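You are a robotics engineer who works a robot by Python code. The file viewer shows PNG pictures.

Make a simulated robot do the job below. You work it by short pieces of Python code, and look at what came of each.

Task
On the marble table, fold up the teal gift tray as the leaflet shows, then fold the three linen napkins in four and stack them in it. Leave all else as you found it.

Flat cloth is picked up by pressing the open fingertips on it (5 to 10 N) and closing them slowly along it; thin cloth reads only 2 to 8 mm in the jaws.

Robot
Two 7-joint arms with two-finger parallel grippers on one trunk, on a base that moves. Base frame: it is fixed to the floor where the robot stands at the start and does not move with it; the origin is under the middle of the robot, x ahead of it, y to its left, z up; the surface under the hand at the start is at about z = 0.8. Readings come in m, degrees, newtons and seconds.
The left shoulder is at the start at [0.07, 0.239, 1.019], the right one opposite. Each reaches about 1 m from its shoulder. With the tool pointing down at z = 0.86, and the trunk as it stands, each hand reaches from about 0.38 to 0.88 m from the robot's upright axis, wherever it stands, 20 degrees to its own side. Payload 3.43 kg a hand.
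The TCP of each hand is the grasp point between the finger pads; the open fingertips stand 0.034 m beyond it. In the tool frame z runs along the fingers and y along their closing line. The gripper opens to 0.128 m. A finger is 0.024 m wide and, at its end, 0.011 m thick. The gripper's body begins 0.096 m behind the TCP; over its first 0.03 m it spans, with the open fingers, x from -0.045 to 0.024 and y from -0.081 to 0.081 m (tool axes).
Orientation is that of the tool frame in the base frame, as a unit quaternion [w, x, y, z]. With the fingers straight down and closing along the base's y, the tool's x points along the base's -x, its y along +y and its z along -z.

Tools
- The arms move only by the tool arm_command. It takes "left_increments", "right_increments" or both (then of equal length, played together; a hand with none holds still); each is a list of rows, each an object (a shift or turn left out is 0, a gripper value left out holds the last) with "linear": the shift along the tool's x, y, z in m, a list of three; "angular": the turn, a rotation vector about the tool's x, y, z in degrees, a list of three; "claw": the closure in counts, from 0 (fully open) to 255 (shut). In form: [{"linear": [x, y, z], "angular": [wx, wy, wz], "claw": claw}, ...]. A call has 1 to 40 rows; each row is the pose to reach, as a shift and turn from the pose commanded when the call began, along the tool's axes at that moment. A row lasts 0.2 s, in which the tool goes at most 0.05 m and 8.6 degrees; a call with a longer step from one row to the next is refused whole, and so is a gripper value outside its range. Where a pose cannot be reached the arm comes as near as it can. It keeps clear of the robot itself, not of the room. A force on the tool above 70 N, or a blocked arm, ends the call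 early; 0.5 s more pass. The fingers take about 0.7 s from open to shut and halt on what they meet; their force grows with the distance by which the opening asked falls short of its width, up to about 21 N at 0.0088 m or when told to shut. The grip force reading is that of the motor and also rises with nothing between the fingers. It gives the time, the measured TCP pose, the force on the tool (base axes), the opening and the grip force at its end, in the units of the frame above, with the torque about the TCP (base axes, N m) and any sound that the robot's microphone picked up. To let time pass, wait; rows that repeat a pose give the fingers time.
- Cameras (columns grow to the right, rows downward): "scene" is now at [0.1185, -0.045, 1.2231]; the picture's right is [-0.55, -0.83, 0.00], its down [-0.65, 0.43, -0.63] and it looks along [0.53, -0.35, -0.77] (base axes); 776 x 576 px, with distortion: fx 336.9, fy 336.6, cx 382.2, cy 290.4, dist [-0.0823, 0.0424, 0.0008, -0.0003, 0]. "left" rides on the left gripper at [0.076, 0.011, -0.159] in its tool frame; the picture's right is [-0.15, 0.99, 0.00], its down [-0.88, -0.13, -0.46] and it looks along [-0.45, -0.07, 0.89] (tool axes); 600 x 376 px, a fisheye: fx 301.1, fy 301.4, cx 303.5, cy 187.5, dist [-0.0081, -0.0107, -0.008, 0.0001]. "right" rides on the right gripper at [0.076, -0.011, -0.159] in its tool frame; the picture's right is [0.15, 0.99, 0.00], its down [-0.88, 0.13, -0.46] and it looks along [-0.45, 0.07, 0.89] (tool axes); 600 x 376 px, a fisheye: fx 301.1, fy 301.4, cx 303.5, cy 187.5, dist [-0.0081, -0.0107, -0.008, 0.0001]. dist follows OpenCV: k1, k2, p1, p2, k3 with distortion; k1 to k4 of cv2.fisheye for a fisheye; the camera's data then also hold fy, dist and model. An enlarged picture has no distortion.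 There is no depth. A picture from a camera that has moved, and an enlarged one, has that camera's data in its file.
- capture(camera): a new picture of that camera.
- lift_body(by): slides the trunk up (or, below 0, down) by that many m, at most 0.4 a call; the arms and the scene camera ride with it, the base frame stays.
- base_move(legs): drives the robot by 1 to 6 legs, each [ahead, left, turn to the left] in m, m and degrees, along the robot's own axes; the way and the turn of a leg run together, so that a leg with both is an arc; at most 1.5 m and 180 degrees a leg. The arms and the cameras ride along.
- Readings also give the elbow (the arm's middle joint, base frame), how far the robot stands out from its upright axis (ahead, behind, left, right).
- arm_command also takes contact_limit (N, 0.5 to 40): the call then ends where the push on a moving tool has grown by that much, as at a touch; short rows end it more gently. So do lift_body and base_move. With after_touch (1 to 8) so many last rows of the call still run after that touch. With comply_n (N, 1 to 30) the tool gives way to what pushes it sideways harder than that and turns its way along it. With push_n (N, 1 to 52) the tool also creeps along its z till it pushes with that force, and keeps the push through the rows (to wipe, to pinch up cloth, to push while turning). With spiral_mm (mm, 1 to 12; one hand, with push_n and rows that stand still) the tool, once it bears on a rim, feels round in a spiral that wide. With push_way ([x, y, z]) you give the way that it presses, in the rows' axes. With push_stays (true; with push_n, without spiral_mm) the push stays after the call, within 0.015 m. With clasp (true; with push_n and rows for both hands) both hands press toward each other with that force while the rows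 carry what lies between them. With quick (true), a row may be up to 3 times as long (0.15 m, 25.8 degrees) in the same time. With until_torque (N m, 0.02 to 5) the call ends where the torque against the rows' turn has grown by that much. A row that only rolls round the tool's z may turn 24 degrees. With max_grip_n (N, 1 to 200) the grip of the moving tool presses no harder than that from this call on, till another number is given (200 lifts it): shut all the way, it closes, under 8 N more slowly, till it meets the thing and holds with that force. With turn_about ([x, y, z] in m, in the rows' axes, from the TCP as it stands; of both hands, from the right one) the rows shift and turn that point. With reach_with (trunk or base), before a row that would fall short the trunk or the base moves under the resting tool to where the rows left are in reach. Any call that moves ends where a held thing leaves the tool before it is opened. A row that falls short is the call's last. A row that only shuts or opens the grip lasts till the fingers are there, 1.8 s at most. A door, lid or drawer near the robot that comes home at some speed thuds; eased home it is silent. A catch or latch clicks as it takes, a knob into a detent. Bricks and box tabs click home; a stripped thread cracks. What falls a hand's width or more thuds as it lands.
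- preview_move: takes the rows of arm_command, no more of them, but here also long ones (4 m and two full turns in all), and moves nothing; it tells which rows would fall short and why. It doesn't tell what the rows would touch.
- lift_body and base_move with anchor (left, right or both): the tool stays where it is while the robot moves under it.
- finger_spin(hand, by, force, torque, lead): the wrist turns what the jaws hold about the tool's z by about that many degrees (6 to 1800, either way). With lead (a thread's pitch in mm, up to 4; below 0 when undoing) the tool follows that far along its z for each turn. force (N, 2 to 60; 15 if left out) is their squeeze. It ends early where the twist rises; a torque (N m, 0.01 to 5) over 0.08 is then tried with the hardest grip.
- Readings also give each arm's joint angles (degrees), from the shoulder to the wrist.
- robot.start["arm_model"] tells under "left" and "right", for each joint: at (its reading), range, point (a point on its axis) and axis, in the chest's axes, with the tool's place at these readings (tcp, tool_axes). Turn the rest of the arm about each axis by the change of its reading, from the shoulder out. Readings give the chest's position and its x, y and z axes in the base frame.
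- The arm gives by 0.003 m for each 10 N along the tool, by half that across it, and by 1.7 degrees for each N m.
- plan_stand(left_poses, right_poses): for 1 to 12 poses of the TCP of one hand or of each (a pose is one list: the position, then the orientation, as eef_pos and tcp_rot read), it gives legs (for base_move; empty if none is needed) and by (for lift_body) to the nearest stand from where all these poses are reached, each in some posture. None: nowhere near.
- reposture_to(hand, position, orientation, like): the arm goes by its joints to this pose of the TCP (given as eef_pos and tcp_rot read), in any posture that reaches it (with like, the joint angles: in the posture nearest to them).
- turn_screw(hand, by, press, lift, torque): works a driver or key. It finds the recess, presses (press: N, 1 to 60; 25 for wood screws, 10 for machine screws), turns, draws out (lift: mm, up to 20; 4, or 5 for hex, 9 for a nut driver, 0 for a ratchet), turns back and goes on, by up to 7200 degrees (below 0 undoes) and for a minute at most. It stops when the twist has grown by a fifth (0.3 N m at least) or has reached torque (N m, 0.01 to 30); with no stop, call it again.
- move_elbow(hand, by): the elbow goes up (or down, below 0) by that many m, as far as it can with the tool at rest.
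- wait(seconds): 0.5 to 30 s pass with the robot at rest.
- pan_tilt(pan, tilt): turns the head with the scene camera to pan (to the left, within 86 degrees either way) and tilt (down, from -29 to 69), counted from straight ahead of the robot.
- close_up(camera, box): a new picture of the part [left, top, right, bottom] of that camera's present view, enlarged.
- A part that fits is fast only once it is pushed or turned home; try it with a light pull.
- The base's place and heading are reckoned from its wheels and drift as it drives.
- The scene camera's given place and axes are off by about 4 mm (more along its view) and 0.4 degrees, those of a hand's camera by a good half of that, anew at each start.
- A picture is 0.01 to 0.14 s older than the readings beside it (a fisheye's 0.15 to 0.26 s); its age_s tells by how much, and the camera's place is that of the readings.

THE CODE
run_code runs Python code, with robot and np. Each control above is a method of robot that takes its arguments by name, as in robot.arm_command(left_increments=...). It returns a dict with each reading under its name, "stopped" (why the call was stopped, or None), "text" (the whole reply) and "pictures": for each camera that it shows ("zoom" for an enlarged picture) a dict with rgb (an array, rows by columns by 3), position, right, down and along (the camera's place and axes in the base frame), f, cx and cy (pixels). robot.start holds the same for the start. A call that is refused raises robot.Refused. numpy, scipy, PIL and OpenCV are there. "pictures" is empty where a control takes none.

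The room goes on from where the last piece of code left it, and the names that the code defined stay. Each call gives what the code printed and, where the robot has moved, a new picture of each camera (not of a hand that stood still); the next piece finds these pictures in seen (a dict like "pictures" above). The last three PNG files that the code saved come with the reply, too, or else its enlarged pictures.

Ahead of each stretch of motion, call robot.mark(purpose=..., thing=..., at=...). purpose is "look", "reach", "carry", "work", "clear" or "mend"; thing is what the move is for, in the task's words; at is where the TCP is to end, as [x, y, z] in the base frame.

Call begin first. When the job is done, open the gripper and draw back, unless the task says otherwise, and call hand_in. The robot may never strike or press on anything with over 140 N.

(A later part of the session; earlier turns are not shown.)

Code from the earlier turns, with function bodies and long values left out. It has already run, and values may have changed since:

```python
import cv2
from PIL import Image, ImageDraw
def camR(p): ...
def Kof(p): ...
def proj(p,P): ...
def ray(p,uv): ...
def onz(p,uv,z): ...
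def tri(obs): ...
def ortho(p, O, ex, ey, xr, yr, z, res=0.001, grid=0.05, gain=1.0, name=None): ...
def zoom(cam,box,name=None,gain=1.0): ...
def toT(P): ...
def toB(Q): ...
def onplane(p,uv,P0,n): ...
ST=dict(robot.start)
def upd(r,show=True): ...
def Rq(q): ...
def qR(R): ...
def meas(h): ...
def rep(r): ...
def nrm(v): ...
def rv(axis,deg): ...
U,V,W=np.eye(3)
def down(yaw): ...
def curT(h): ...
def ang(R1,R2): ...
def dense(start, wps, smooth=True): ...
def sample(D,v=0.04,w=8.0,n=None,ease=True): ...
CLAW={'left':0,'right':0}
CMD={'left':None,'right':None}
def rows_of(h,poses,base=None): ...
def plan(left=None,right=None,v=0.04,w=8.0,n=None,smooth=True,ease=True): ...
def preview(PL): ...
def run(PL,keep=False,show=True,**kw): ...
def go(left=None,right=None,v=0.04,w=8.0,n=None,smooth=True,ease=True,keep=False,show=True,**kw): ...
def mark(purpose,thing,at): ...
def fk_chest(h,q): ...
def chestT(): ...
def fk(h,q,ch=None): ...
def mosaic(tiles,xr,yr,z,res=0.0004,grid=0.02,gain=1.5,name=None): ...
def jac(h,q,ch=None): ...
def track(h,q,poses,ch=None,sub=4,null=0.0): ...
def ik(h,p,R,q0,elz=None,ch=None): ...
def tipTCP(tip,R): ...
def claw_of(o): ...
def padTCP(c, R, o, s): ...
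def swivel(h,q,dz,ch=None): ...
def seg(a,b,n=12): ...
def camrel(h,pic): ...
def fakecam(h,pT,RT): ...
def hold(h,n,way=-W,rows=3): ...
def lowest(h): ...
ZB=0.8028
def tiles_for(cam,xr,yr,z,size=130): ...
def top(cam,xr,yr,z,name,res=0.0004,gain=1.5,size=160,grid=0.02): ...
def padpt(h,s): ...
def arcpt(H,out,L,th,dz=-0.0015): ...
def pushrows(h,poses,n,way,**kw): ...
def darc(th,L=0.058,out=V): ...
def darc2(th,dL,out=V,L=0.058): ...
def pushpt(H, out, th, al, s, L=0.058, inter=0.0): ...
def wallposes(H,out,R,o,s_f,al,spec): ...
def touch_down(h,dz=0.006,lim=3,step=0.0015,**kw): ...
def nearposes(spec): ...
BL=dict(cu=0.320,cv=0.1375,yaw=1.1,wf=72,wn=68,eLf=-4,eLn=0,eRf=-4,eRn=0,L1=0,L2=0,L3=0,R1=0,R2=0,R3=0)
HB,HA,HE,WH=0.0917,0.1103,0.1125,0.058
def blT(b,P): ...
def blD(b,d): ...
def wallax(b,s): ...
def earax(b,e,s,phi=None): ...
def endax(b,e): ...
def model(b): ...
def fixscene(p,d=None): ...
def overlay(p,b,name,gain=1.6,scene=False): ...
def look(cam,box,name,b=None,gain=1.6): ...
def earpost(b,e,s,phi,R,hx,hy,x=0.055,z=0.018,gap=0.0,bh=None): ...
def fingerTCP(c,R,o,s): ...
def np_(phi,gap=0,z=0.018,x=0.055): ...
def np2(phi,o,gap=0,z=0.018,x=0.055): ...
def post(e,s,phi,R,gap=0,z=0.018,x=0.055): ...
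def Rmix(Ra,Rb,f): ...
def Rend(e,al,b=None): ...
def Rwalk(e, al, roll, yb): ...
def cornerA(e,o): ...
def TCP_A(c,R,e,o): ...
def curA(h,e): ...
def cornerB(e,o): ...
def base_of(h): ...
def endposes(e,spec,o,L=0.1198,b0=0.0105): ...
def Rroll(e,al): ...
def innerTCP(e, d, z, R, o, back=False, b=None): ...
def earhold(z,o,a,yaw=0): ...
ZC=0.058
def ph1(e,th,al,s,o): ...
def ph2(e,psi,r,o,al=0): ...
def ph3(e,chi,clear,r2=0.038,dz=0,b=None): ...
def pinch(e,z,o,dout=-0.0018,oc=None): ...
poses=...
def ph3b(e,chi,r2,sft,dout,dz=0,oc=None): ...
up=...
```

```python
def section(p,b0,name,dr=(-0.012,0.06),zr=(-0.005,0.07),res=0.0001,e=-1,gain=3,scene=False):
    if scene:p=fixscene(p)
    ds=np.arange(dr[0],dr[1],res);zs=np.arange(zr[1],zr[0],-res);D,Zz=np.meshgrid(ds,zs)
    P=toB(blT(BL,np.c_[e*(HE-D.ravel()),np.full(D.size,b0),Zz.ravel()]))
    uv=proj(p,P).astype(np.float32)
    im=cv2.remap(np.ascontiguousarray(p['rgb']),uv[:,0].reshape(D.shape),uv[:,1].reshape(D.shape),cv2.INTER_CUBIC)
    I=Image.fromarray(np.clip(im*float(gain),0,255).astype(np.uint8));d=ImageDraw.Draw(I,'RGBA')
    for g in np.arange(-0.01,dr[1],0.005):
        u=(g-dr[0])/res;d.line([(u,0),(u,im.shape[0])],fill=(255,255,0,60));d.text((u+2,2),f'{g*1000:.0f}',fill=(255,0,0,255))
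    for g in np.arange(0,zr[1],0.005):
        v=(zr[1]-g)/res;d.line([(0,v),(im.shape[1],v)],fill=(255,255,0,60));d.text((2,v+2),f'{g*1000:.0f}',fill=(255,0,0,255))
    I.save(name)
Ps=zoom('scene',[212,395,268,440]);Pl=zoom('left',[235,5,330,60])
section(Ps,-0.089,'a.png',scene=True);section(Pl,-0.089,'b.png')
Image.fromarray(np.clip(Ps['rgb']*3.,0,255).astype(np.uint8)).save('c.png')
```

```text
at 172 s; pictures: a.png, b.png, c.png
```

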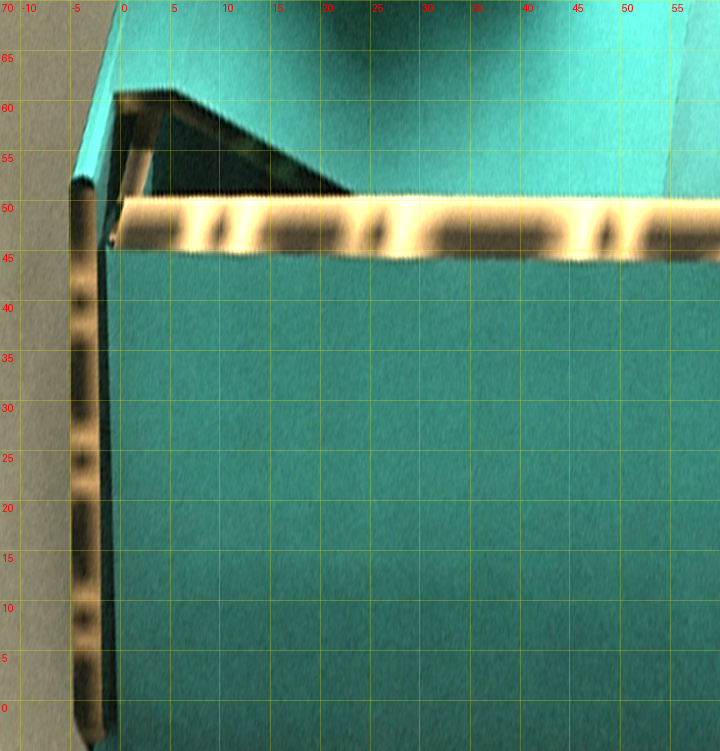

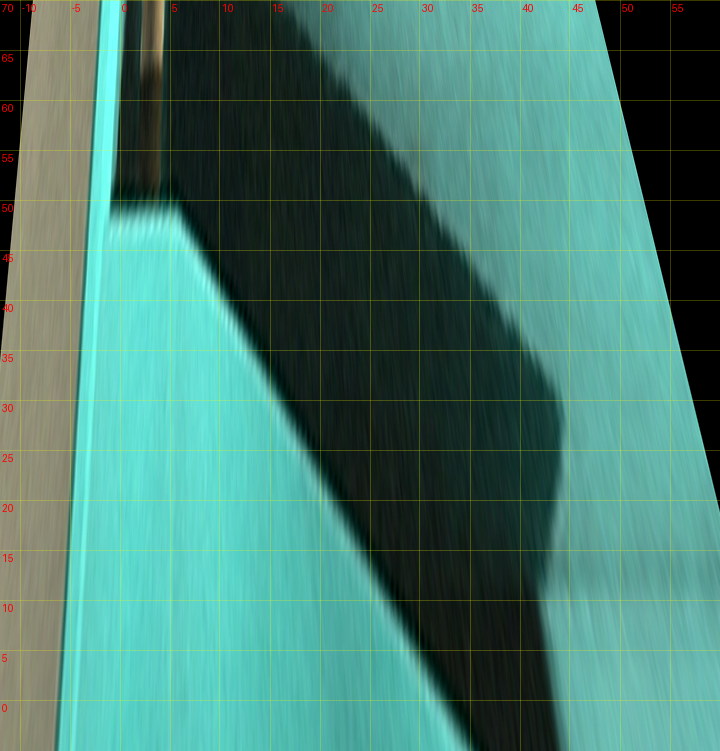

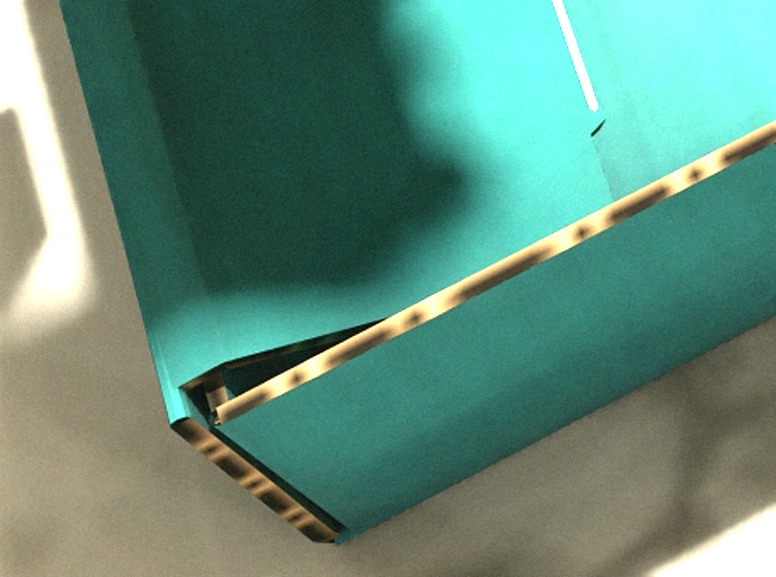

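```python
ZC=0.0562
def ph3c(e,chi,r2,dout,al=0,oc=None):
    R=Rroll(e,al);t=np.radians(chi);k=0.0014
    d=0.006+r2*np.cos(t)+k*np.sin(t);o=d-dout
    return (innerTCP(e,d,ZC-r2*np.sin(t)+k*np.cos(t),R,o),R,claw_of(o if oc is None else oc))
def sq(e,d,z,dout,al,oc):
    R=Rroll(e,al);o=d-dout
    return (innerTCP(e,d,z,R,o),R,claw_of(oc))
poses=[ph3c(-1,*x) for x in[(20,.051,-.007),(33,.052,-.006),(45,.052,-.005),(56,.052,-.004),(65,.052,-.003,0,.029)]]
poses+=[sq(-1,*x) for x in[(.025,.0068,-.0025,1,.020),(.021,.0075,-.002,3,.011),(.017,.0085,-.002,5,.003),(.013,.009,-.002,6,0),(.010,.009,-.002,6,0),(.009,.009,-.002,6,0),(.009,.009,-.002,6,0)]]
print([(x[0].round(4),round(x[2])) for x in poses],CMD['left'][0])
mark('work','teal gift tray: press the left inner wall out against the ears',poses[-1][0])
r=run({'left':poses},keep=True)
look('left',[200,0,420,270],'a.png',None,2.2);look('scene',[180,320,300,450],'b.png',None,2.6);
```

```text
[(array([0.2349, 0.2053, 0.8769]), 133), (array([0.2334, 0.2053, 0.8659]), 143), (array([0.2306, 0.2054, 0.8572]), 158), (array([0.2273, 0.2056, 0.8507]), 175), (array([0.2243, 0.2057, 0.8465]), 197), (array([0.2218, 0.2058, 0.8434]), 215), (array([0.2189, 0.2059, 0.8437]), 233), (array([0.2158, 0.206 , 0.8443]), 249), (array([0.2132, 0.2061, 0.8448]), 255), (array([0.2117, 0.2062, 0.845 ]), 255), (array([0.2112, 0.2062, 0.845 ]), 255), (array([0.2112, 0.2062, 0.845 ]), 255)] [0.2293 0.2055 0.8876]
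t 174.9 stopped: None
  l T [0.2142 0.2076 0.8487] x [-0.04 -1.   -0.  ] z [ 0.11 -0.   -0.99] F [3.  0.3 9.9] M [-0.11 -0.12  0.  ] open 0.0189 g 18.2 
     q [79.5, 29.9, -96.1, 117.1, 77.0, -77.9, 85.2] elb [-0.14  0.16  1.13]
  r T [0.4174 0.2043 0.8843] x [1.   0.09 0.  ] z [ 0.    0.02 -1.  ] F [-2.5 -2.8 22.3] M [ 0.31 -0.13  0.05] open 0.0269 g 0.0 
     q [64.7, 35.1, -71.8, 123.1, -107.2, 103.3, 168.2] elb [0.74 0.13 1.05]
  > left joints allow a turn about the tool's z of: [260.0, -90.0]
at 175 s; pictures: scene, left, a.png, b.png
```

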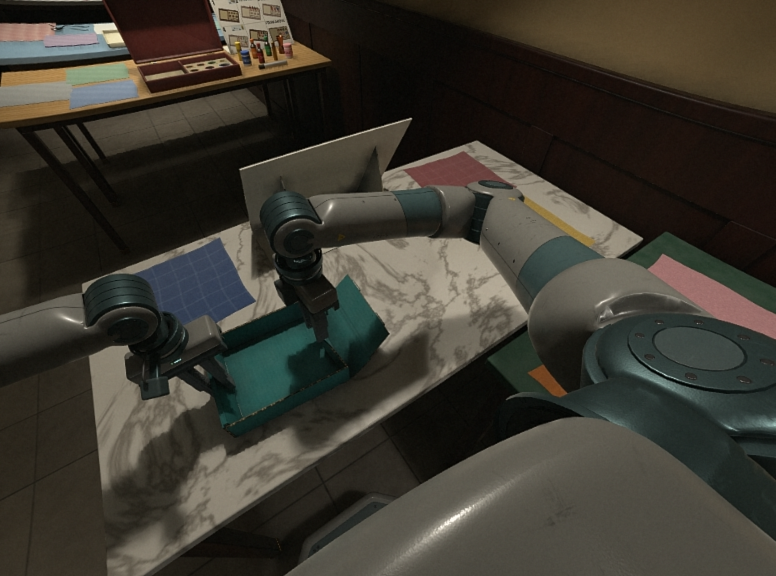

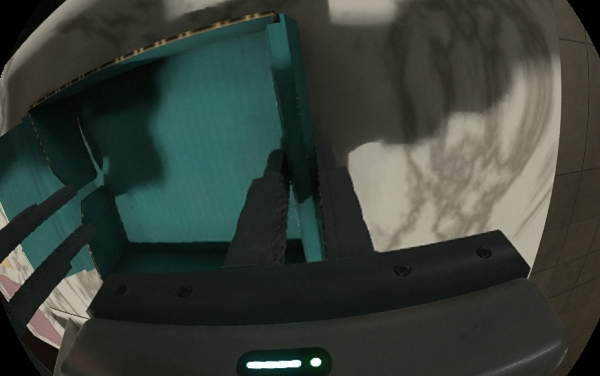

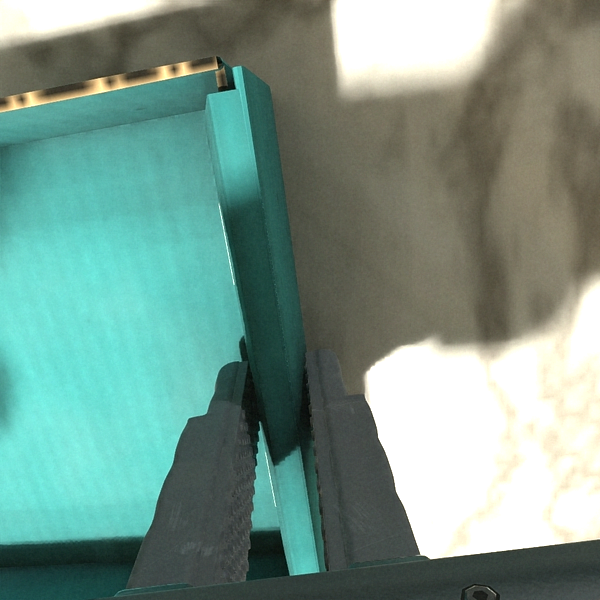

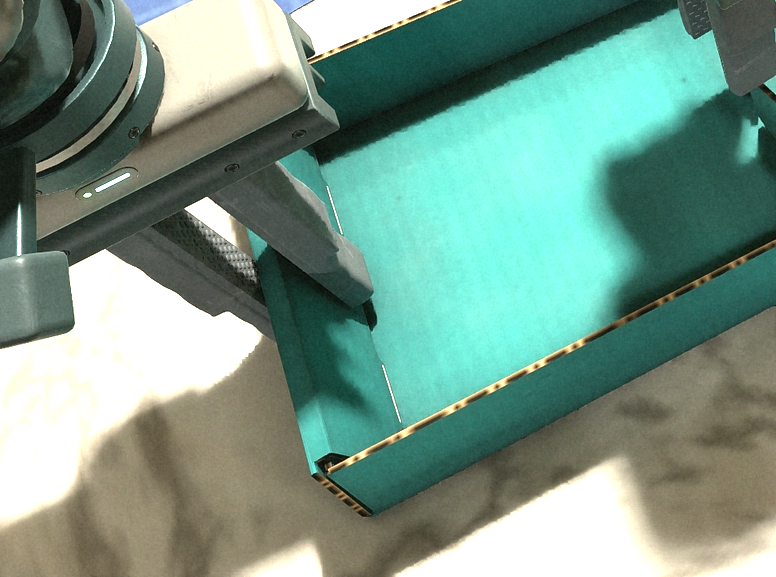

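```python
poses=[sq(-1,*x) for x in[(.009,.012,-.002,7,0),(.008,.015,-.002,8.5,0),(.007,.017,-.002,10,0),(.007,.017,-.002,10,0),(.007,.017,-.002,10,0)]]
mark('work','teal gift tray: press the left inner wall out against the ears',poses[-1][0])
r=run({'left':poses},keep=True)
look('left',[200,0,420,270],'a.png',None,2.2);look('scene',[180,320,300,450],'b.png',None,2.6);
Ps=zoom('scene',[212,395,268,440]);section(Ps,-0.089,'c.png',scene=True,dr=(-0.012,0.035))
```

```text
t 176.0 stopped: None
  l T [0.2117 0.2077 0.851 ] x [-0.04 -1.   -0.  ] z [ 0.17 -0.01 -0.99] F [ 6.5  1.2 -3.3] M [ 0.19 -0.05  0.03] open 0.0178 g 16.2 
     q [78.6, 32.4, -94.9, 118.1, 77.3, -75.2, 83.4] elb [-0.16  0.15  1.12]
  r T [0.4179 0.2043 0.8843] x [1.   0.09 0.  ] z [ 0.    0.02 -1.  ] F [-1.4 -4.1 22.2] M [ 0.34 -0.19  0.  ] open 0.0269 g 0.1 
     q [64.8, 35.1, -71.8, 123.2, -107.1, 103.4, 168.4] elb [0.74 0.13 1.05]
  > left joints allow a turn about the tool's z of: [260.0, -90.0]
at 176 s; pictures: scene, left, a.png, b.png, c.png
```

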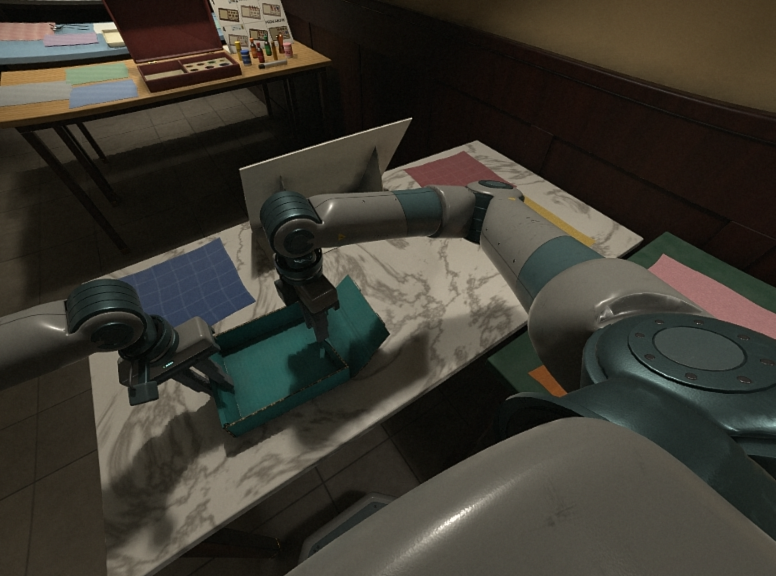

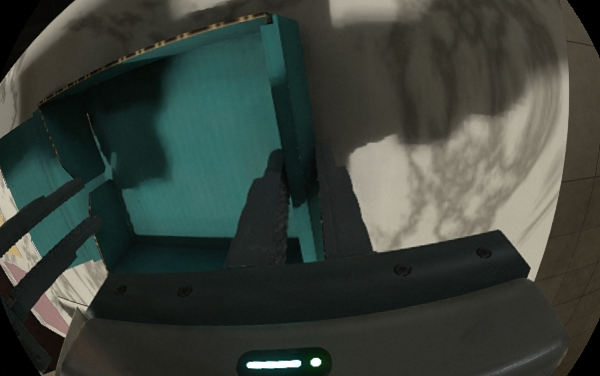

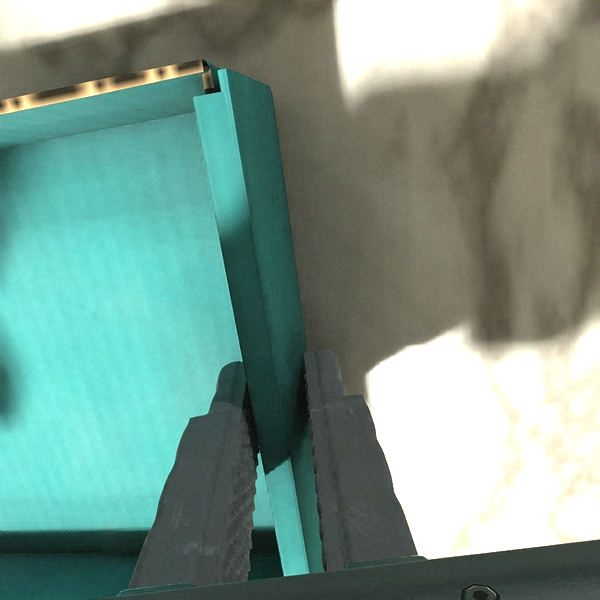

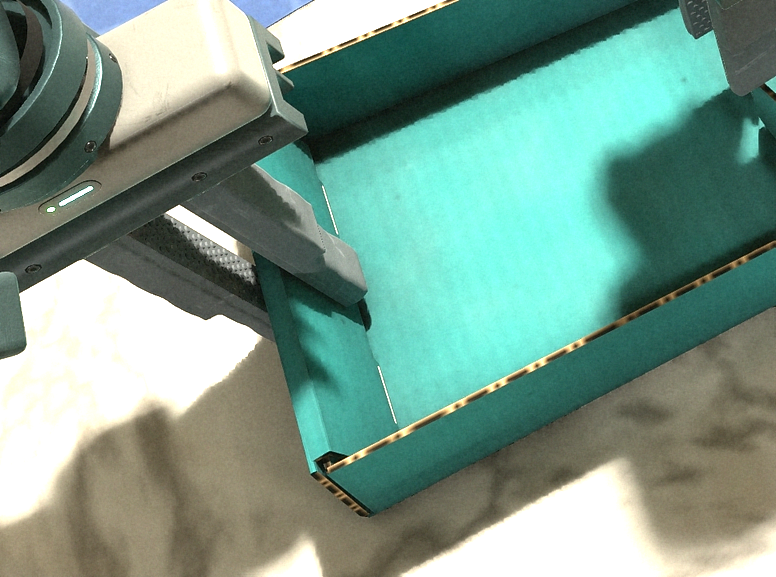

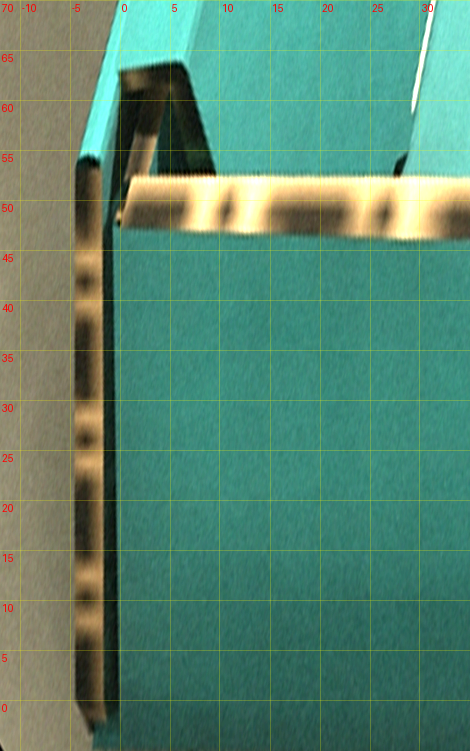

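```python
def sq2(e,z,o,dout,al,oc=None):
    R=Rroll(e,al);return (innerTCP(e,dout+o*np.cos(np.radians(al)),z,R,o),R,claw_of(o if oc is None else oc))
poses=[sq2(-1,*x) for x in[(.016,.019,-.002,7,.021),(.015,.022,-.0025,3,.024),(.010,.025,-.003,0,.026),(.005,.027,-.003,0,.027),(.0025,.027,-.003,0,.027),(.002,.027,-.003,0,.027)]]
mark('work','teal gift tray: press the left inner wall out against the ears',poses[-1][0])
r=run({'left':poses},keep=True);print(lowest('left'))
look('scene',[180,320,300,450],'c.png',None,2.6);
dz=ZB+0.002-lowest('left')[0];print('dz',dz)
poses=[sq2(-1,.002+max(min(dz,0),-0.001)+zz,o,-.002,al,oc) for zz,o,al,oc in[(0,.022,0,.012),(0.0005,.017,1,0),(0.001,.012,2,0),(0.0015,.009,3.5,0),(0.002,.008,5,0),(0.002,.008,5,0),(0.002,.008,5,0)]]
r=run({'left':poses},keep=True);print(lowest('left'))
look('left',[200,0,420,270],'a.png',None,2.2);look('scene',[180,320,300,450],'b.png',None,2.6);
```

```text
t 177.6 stopped: None
  l T [0.2213 0.2069 0.8392] x [-0.04 -1.    0.  ] z [-0. -0. -1.] F [-2.5  0.1  4.2] M [ 0.09 -0.13 -0.01] open 0.0283 g 3.1 
     q [80.1, 25.0, -98.1, 114.7, 76.7, -82.9, 88.1] elb [-0.11  0.18  1.13]
  r T [0.4172 0.2043 0.8843] x [1.   0.09 0.01] z [ 0.    0.02 -1.  ] F [-1.2 -3.4 22.4] M [ 0.3  -0.22 -0.05] open 0.0269 g 0.1 
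     q [64.8, 35.1, -71.8, 123.2, -107.1, 103.4, 168.4] elb [0.74 0.13 1.05]
  > left joints allow a turn about the tool's z of: [260.0, -90.0]
[np.float64(0.8051366880252542), np.float64(0.8051925025556286)]
dz -0.00033668802525421704
t 179.3 stopped: None
  l T [0.2128 0.2073 0.8387] x [-0.04 -1.    0.  ] z [ 0.07 -0.   -1.  ] F [ 5.6 -1.8 -1.3] M [0.18 0.69 0.05] open 0.0119 g 20.7 
     q [79.0, 28.6, -96.9, 116.2, 76.2, -79.8, 85.9] elb [-0.13  0.16  1.12]
  r T [0.4175 0.2044 0.8842] x [1.   0.09 0.  ] z [ 0.    0.02 -1.  ] F [-2.7 -3.  21.6] M [ 0.37 -0.19  0.  ] open 0.0273 g 0.2 
     q [64.8, 35.1, -71.8, 123.2, -107.2, 103.3, 168.3] elb [0.74 0.13 1.05]
  > left joints allow a turn about the tool's z of: [260.0, -90.0]
[np.float64(0.8051539296700042), np.float64(0.803775634665071)]
at 179 s; pictures: scene, left, c.png, a.png, b.png
```

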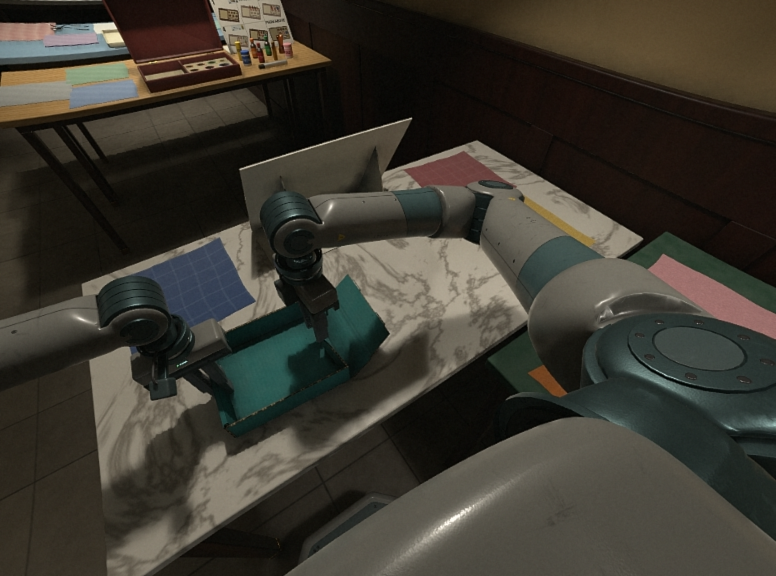

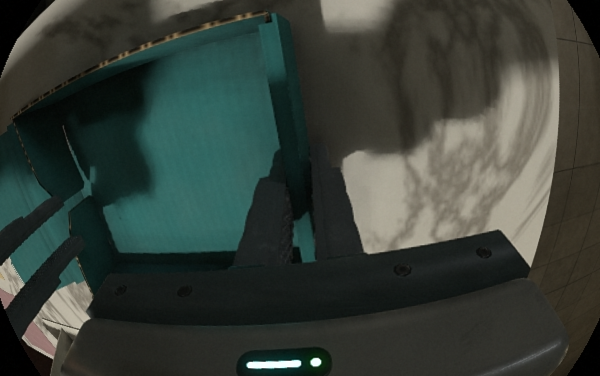

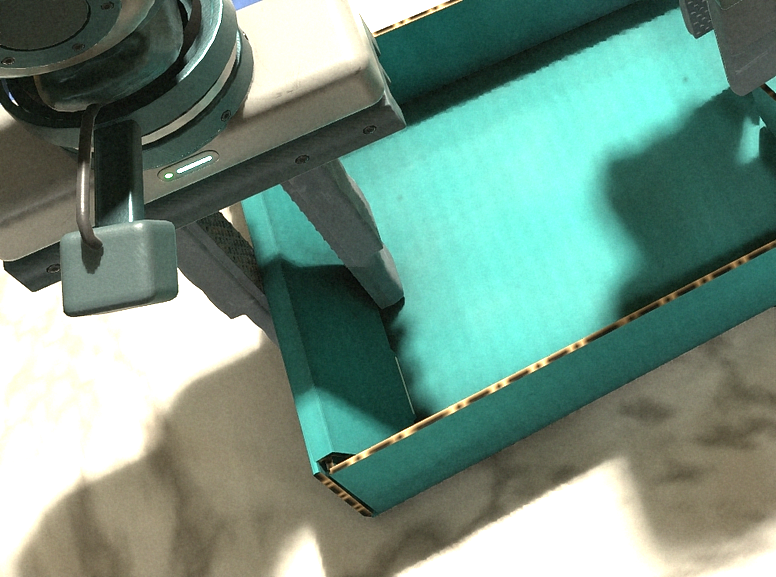

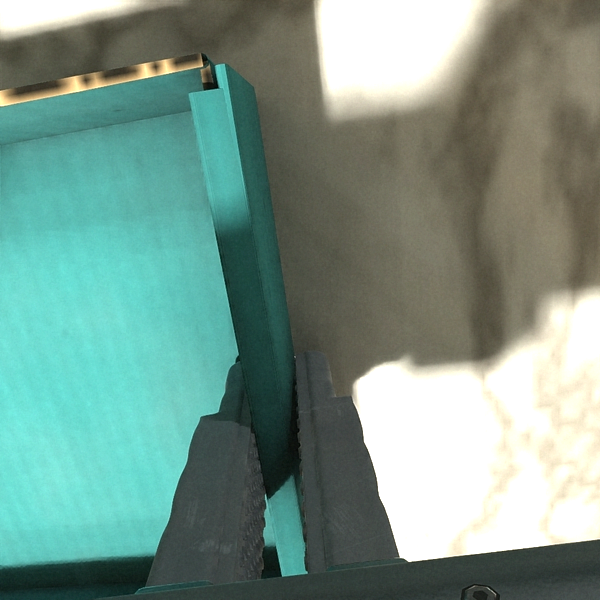

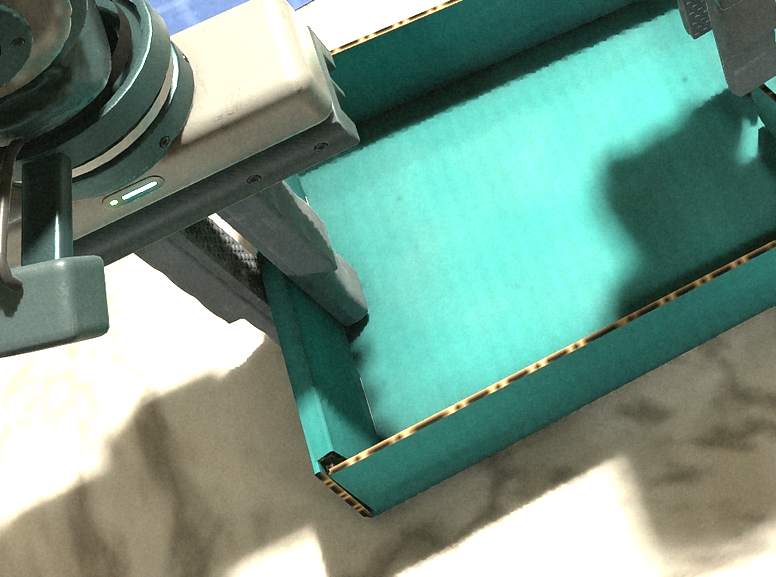

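```python
import inspect
p=robot.capture(camera='left')['pictures']['left']
Image.fromarray(np.clip(p['rgb']*1.5,0,255).astype(np.uint8)).resize((1200,752)).save('a.png')
look('left',(200,130,400,300),'b.png',None,2.0)
p=robot.capture(camera='scene')['pictures']['scene']
Image.fromarray(p['rgb']).resize((1164,864)).save('c.png')
print(ST['text'])
```

```text
time: 179.3
left_eef_pos: [0.4793, -0.1306, 0.8387]
left_tcp_rot: [-0.008, 0.227, 0.973, -0.032]
left_contact_force: [-3.9, -4.4, -1.3]
left_mean force: [-3.07, -4.74, -1.2]
left_torque: [0.56, -0.44, 0.05]
left_opening: 0.0119
left_gripper_force: 20.7
left_joint angles: [79.0, 28.6, -96.9, 116.2, 76.2, -79.8, 85.9]
left_elbow: [0.58, 0.205, 1.121]
right_eef_pos: [0.3942, -0.3168, 0.8842]
right_tcp_rot: [0.005, -0.583, 0.813, -0.009]
right_contact_force: [-1.6, 3.7, 21.6]
right_mean force: [-1.54, 3.79, 21.92]
right_still pressing with: 22
right_torque: [-0.32, -0.26, 0.0]
right_opening: 0.0273
right_gripper_force: 0.2
right_joint angles: [64.8, 35.1, -71.8, 123.2, -107.2, 103.3, 168.3]
right_elbow: [0.195, -0.583, 1.052]
left joints allow a turn about the tool's z of: [260.0, -90.0]
trunk travel left (down, up): [-0.68, 0.26]
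robot x, y, heading: [0.0045, 0.0032, -22.5]
stands out: [0.55, 0.3, 0.48, 0.54]
chest position: [0.0023, -0.0013, 1.1995]
chest axes: [[0.9204, -0.391, -0.002], [0.391, 0.9204, 0.0003], [0.0018, -0.001, 1.0]]
head pan, tilt: [-33.5, 50.5]
at 179 s; pictures: a.png, b.png, c.png
```

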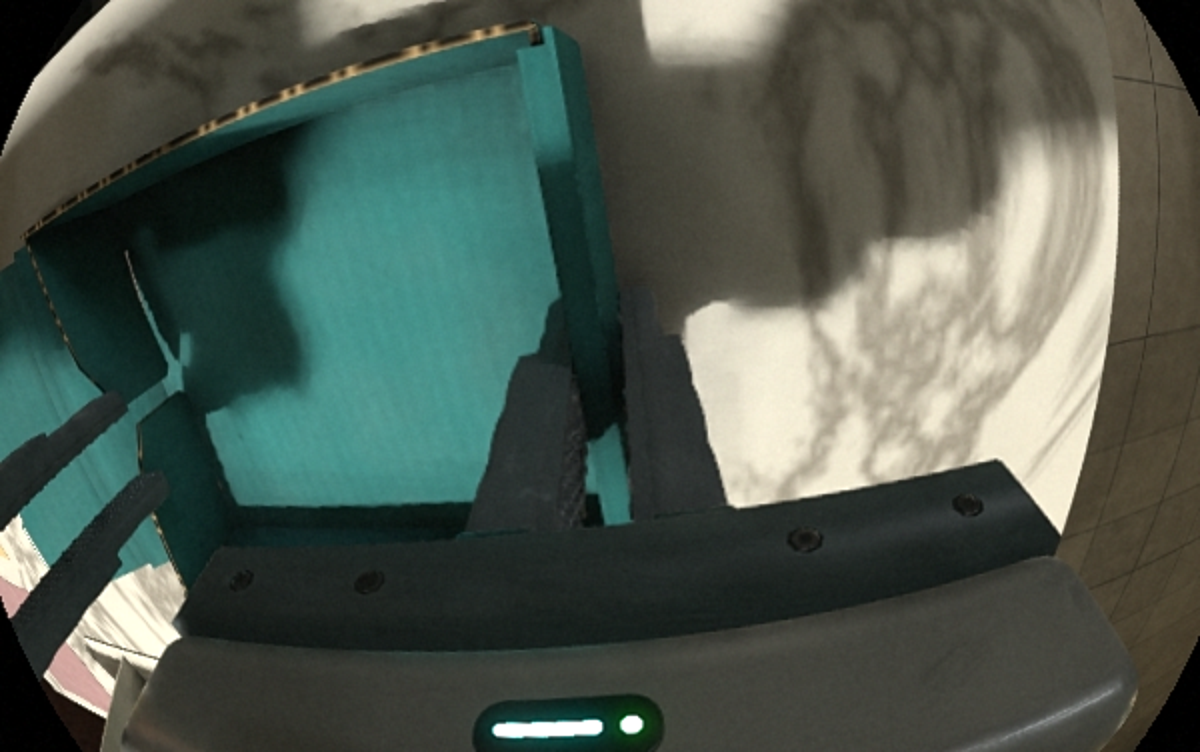

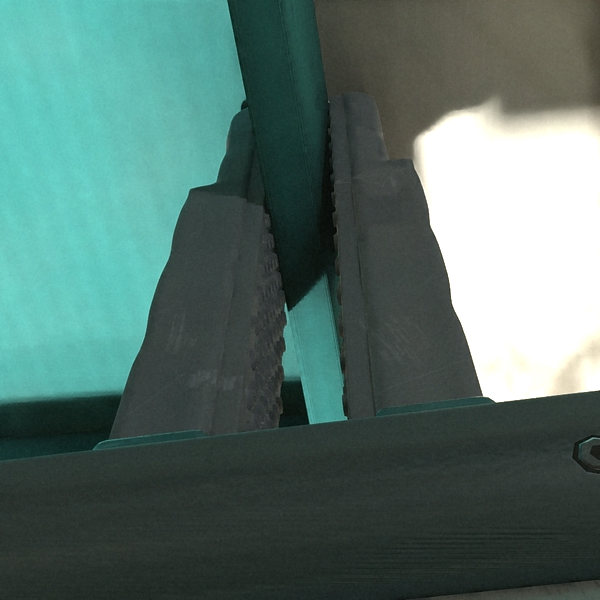

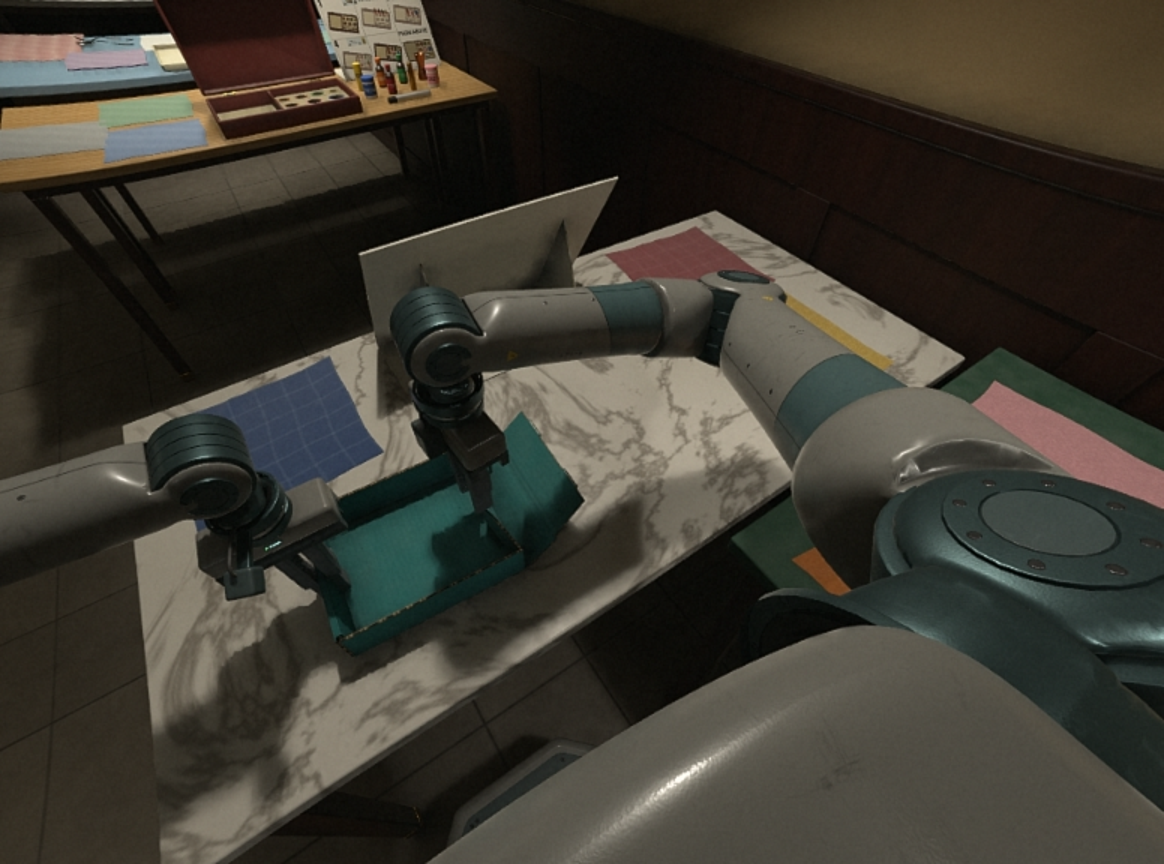

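```python
p=robot.capture(camera='right')['pictures']['right']
Image.fromarray(np.clip(p['rgb']*1.8,0,255).astype(np.uint8)).resize((1200,752)).save('a.png')
look('scene',(190,330,290,445),'b.png',None,2.5)
look('left',(220,0,320,100),'c.png',None,2.0)
```

```text
at 179 s; pictures: a.png, b.png, c.png
```

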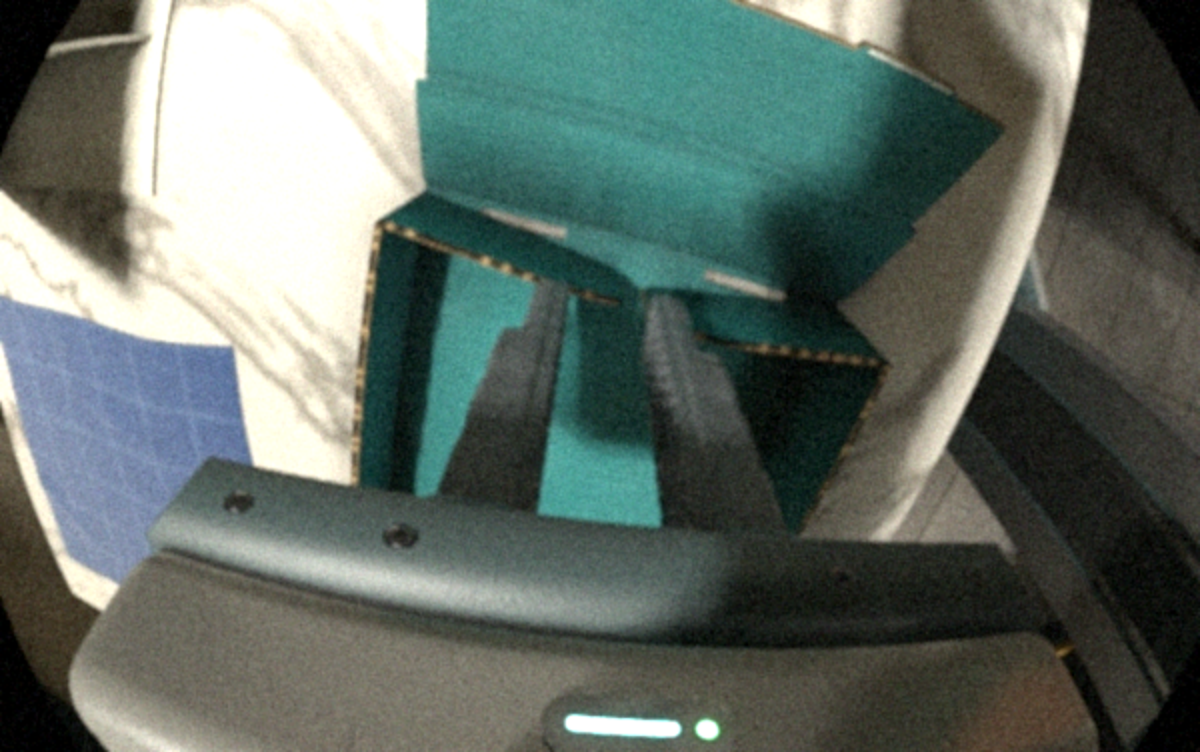

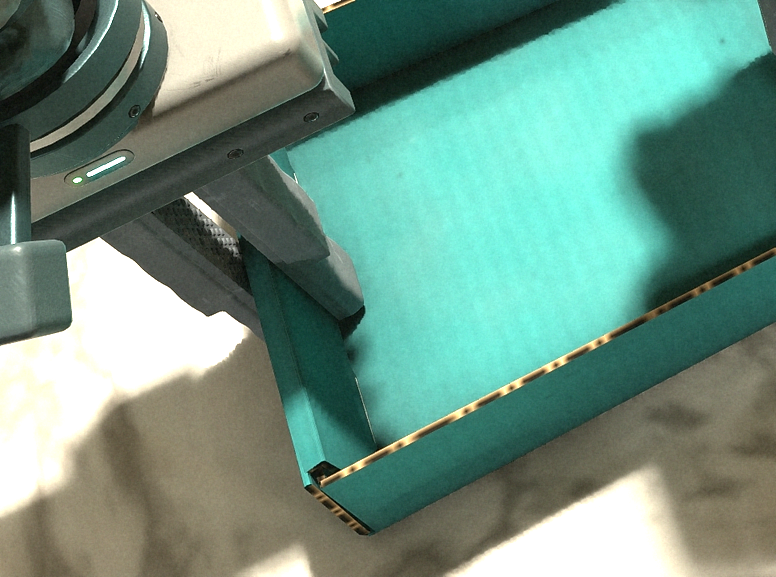

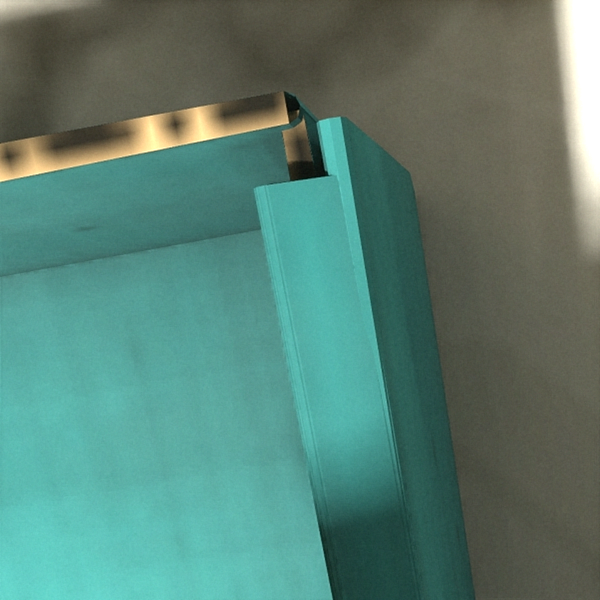

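```python
print(CMD['left'][0] if CMD['left'] else None, curT('left')[0], CLAW)
w=sq2(-1,.003,.008,-.0015,0,0)
print(w[0])
mark('work','teal gift tray: press left inner wall out against the ears',w[0])
r=go(left=[w],v=0.02,w=2.0,keep=True)
print(r['text'])
look('scene',(200,345,270,440),'b.png',None,2.5)
```

```text
[0.2102 0.2063 0.84  ] [0.2128 0.2073 0.8387] {'left': 255.0, 'right': 199.21875}
[0.2137 0.2061 0.8398]
t 180.4 stopped: None
  l T [0.2135 0.2075 0.8389] x [-0.04 -1.    0.  ] z [ 0.01 -0.   -1.  ] F [-1.7 -0.8  0.6] M [ 0.15 -0.28 -0.02] open 0.0095 g 15.8 
     q [80.4, 26.4, -98.4, 115.4, 76.6, -81.9, 87.4] elb [-0.12  0.17  1.13]
  r T [0.4173 0.2045 0.8842] x [1.   0.09 0.01] z [ 0.    0.02 -1.  ] F [-0.1 -3.1 22.1] M [ 0.37 -0.21 -0.03] open 0.0273 g 0.1 
     q [64.8, 35.1, -71.8, 123.2, -107.1, 103.4, 168.4] elb [0.74 0.13 1.05]
  > left joints allow a turn about the tool's z of: [260.0, -90.0]
time: 180.4
left_eef_pos: [0.4792, -0.1313, 0.8389]
left_tcp_rot: [-0.001, 0.226, 0.974, -0.004]
left_contact_force: [0.0, 1.9, 0.6]
left_torque: [-0.32, -0.02, -0.02]
left_opening: 0.0095
left_gripper_force: 15.8
left_joint angles: [80.4, 26.4, -98.4, 115.4, 76.6, -81.9, 87.4]
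left_elbow: [0.582, 0.189, 1.128]
right_eef_pos: [0.3943, -0.3166, 0.8842]
right_tcp_rot: [0.004, -0.582, 0.813, -0.01]
right_contact_force: [-2.8, 1.3, 22.1]
right_still pressing with: 22
right_torque: [-0.34, -0.25, -0.03]
right_opening: 0.0273
right_gripper_force: 0.1
right_joint angles: [64.8, 35.1, -71.8, 123.2, -107.1, 103.4, 168.4]
right_elbow: [0.196, -0.583, 1.052]
left joints allow a turn about the tool's z of: [260.0, -90.0]
trunk travel left (down, up): [-0.68, 0.26]
robot x, y, heading: [0.0046, 0.0033, -22.5]
stands out: [0.56, 0.3, 0.47, 0.54]
chest position: [0.0027, -0.0004, 1.199]
chest axes: [[0.9206, -0.3905, -0.002], [0.3905, 0.9206, -0.0004], [0.002, -0.0004, 1.0]]
head pan, tilt: [-33.5, 50.5]
at 180 s; pictures: scene, left, b.png
```

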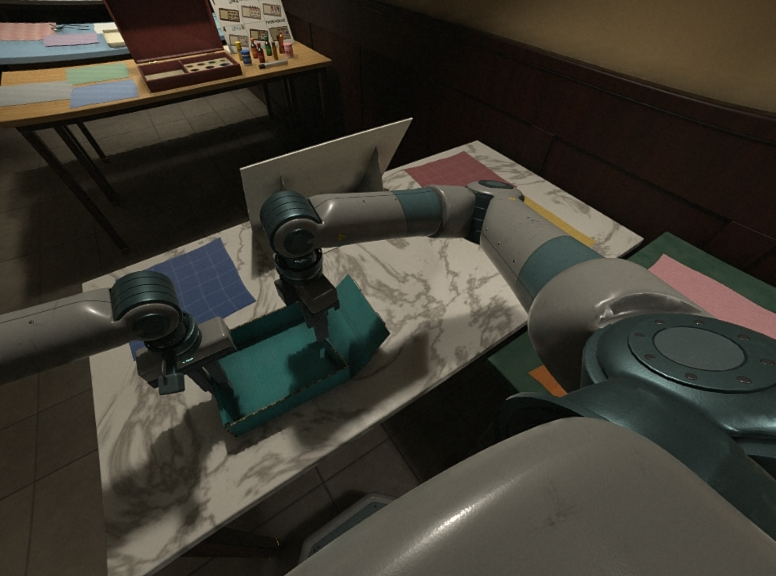

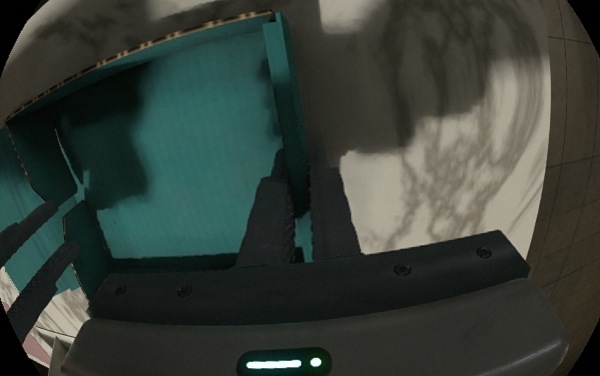

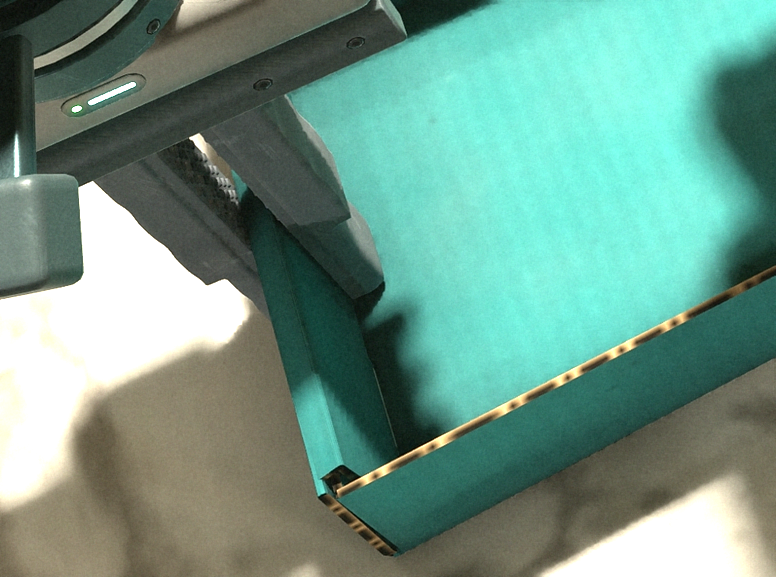

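```python
look('scene',(222,395,246,425),'a.png',None,3.5)
look('left',(250,0,300,50),'b.png',None,2.0)
look('left',(250,40,310,150),'c.png',None,3.0)
```

```text
at 180 s; pictures: a.png, b.png, c.png
```

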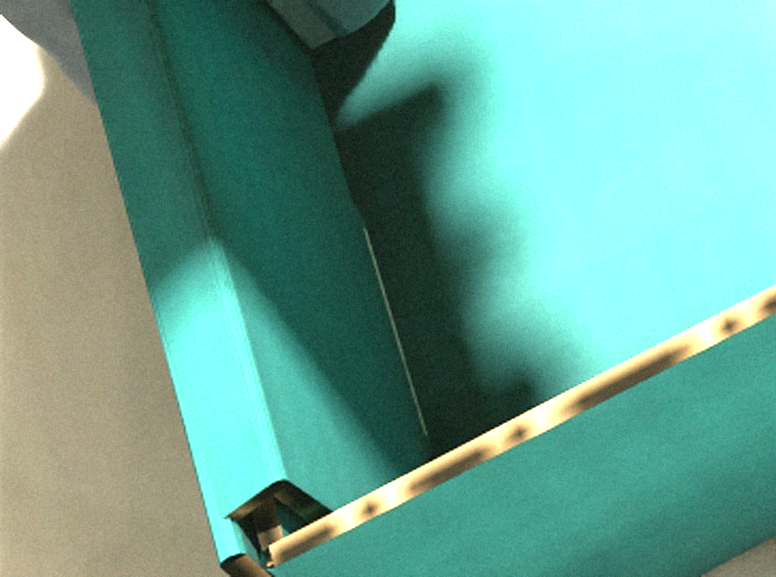

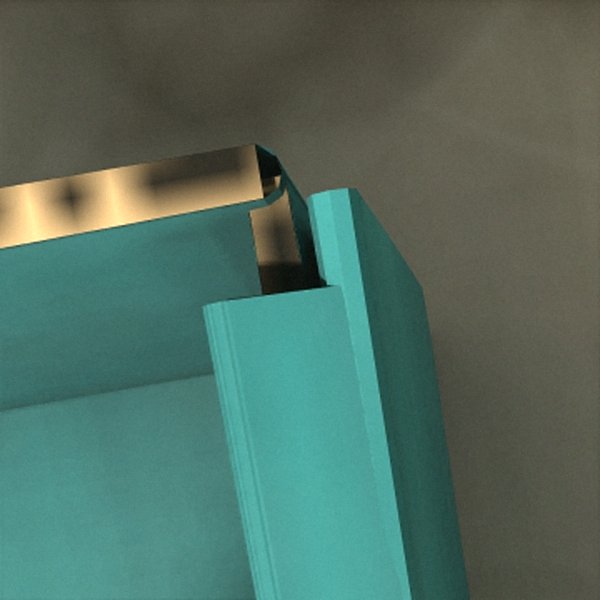

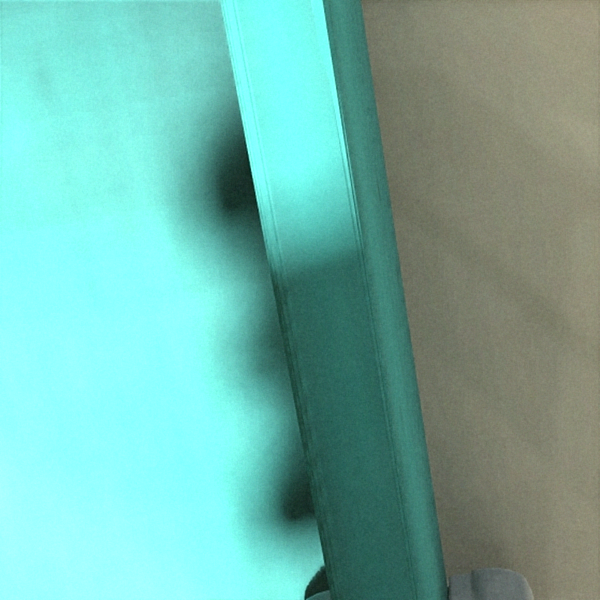

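```python
p,R=CMD['left'][:2]
tgt=p-[0,0,0.0045]
mark('work','teal gift tray: press left inner wall down into its slots',tgt)
r=go(left=[(tgt,R)],v=0.006,w=2.0,keep=True,n=4)
look('scene',(222,395,246,425),'a.png',None,3.5)
look('left',(250,0,300,50),'b.png',None,2.0)
```

```text
t 181.4 stopped: None
  l T [0.2133 0.2075 0.8388] x [-0.04 -1.    0.  ] z [-0. -0. -1.] F [-3.6 -1.   9.5] M [ 0.04 -0.04 -0.03] open 0.0088 g 14.8 
     q [80.6, 26.0, -98.6, 115.2, 76.7, -82.3, 87.6] elb [-0.12  0.17  1.13]
  r T [0.4173 0.2045 0.8842] x [1.   0.09 0.01] z [ 0.    0.02 -1.  ] F [-0.9 -2.  20.9] M [ 0.35 -0.16 -0.03] open 0.0273 g 0.0 
     q [64.8, 35.1, -71.8, 123.2, -107.2, 103.4, 168.4] elb [0.74 0.13 1.05]
  > left joints allow a turn about the tool's z of: [260.0, -90.0]
at 181 s; pictures: scene, a.png, b.png
```

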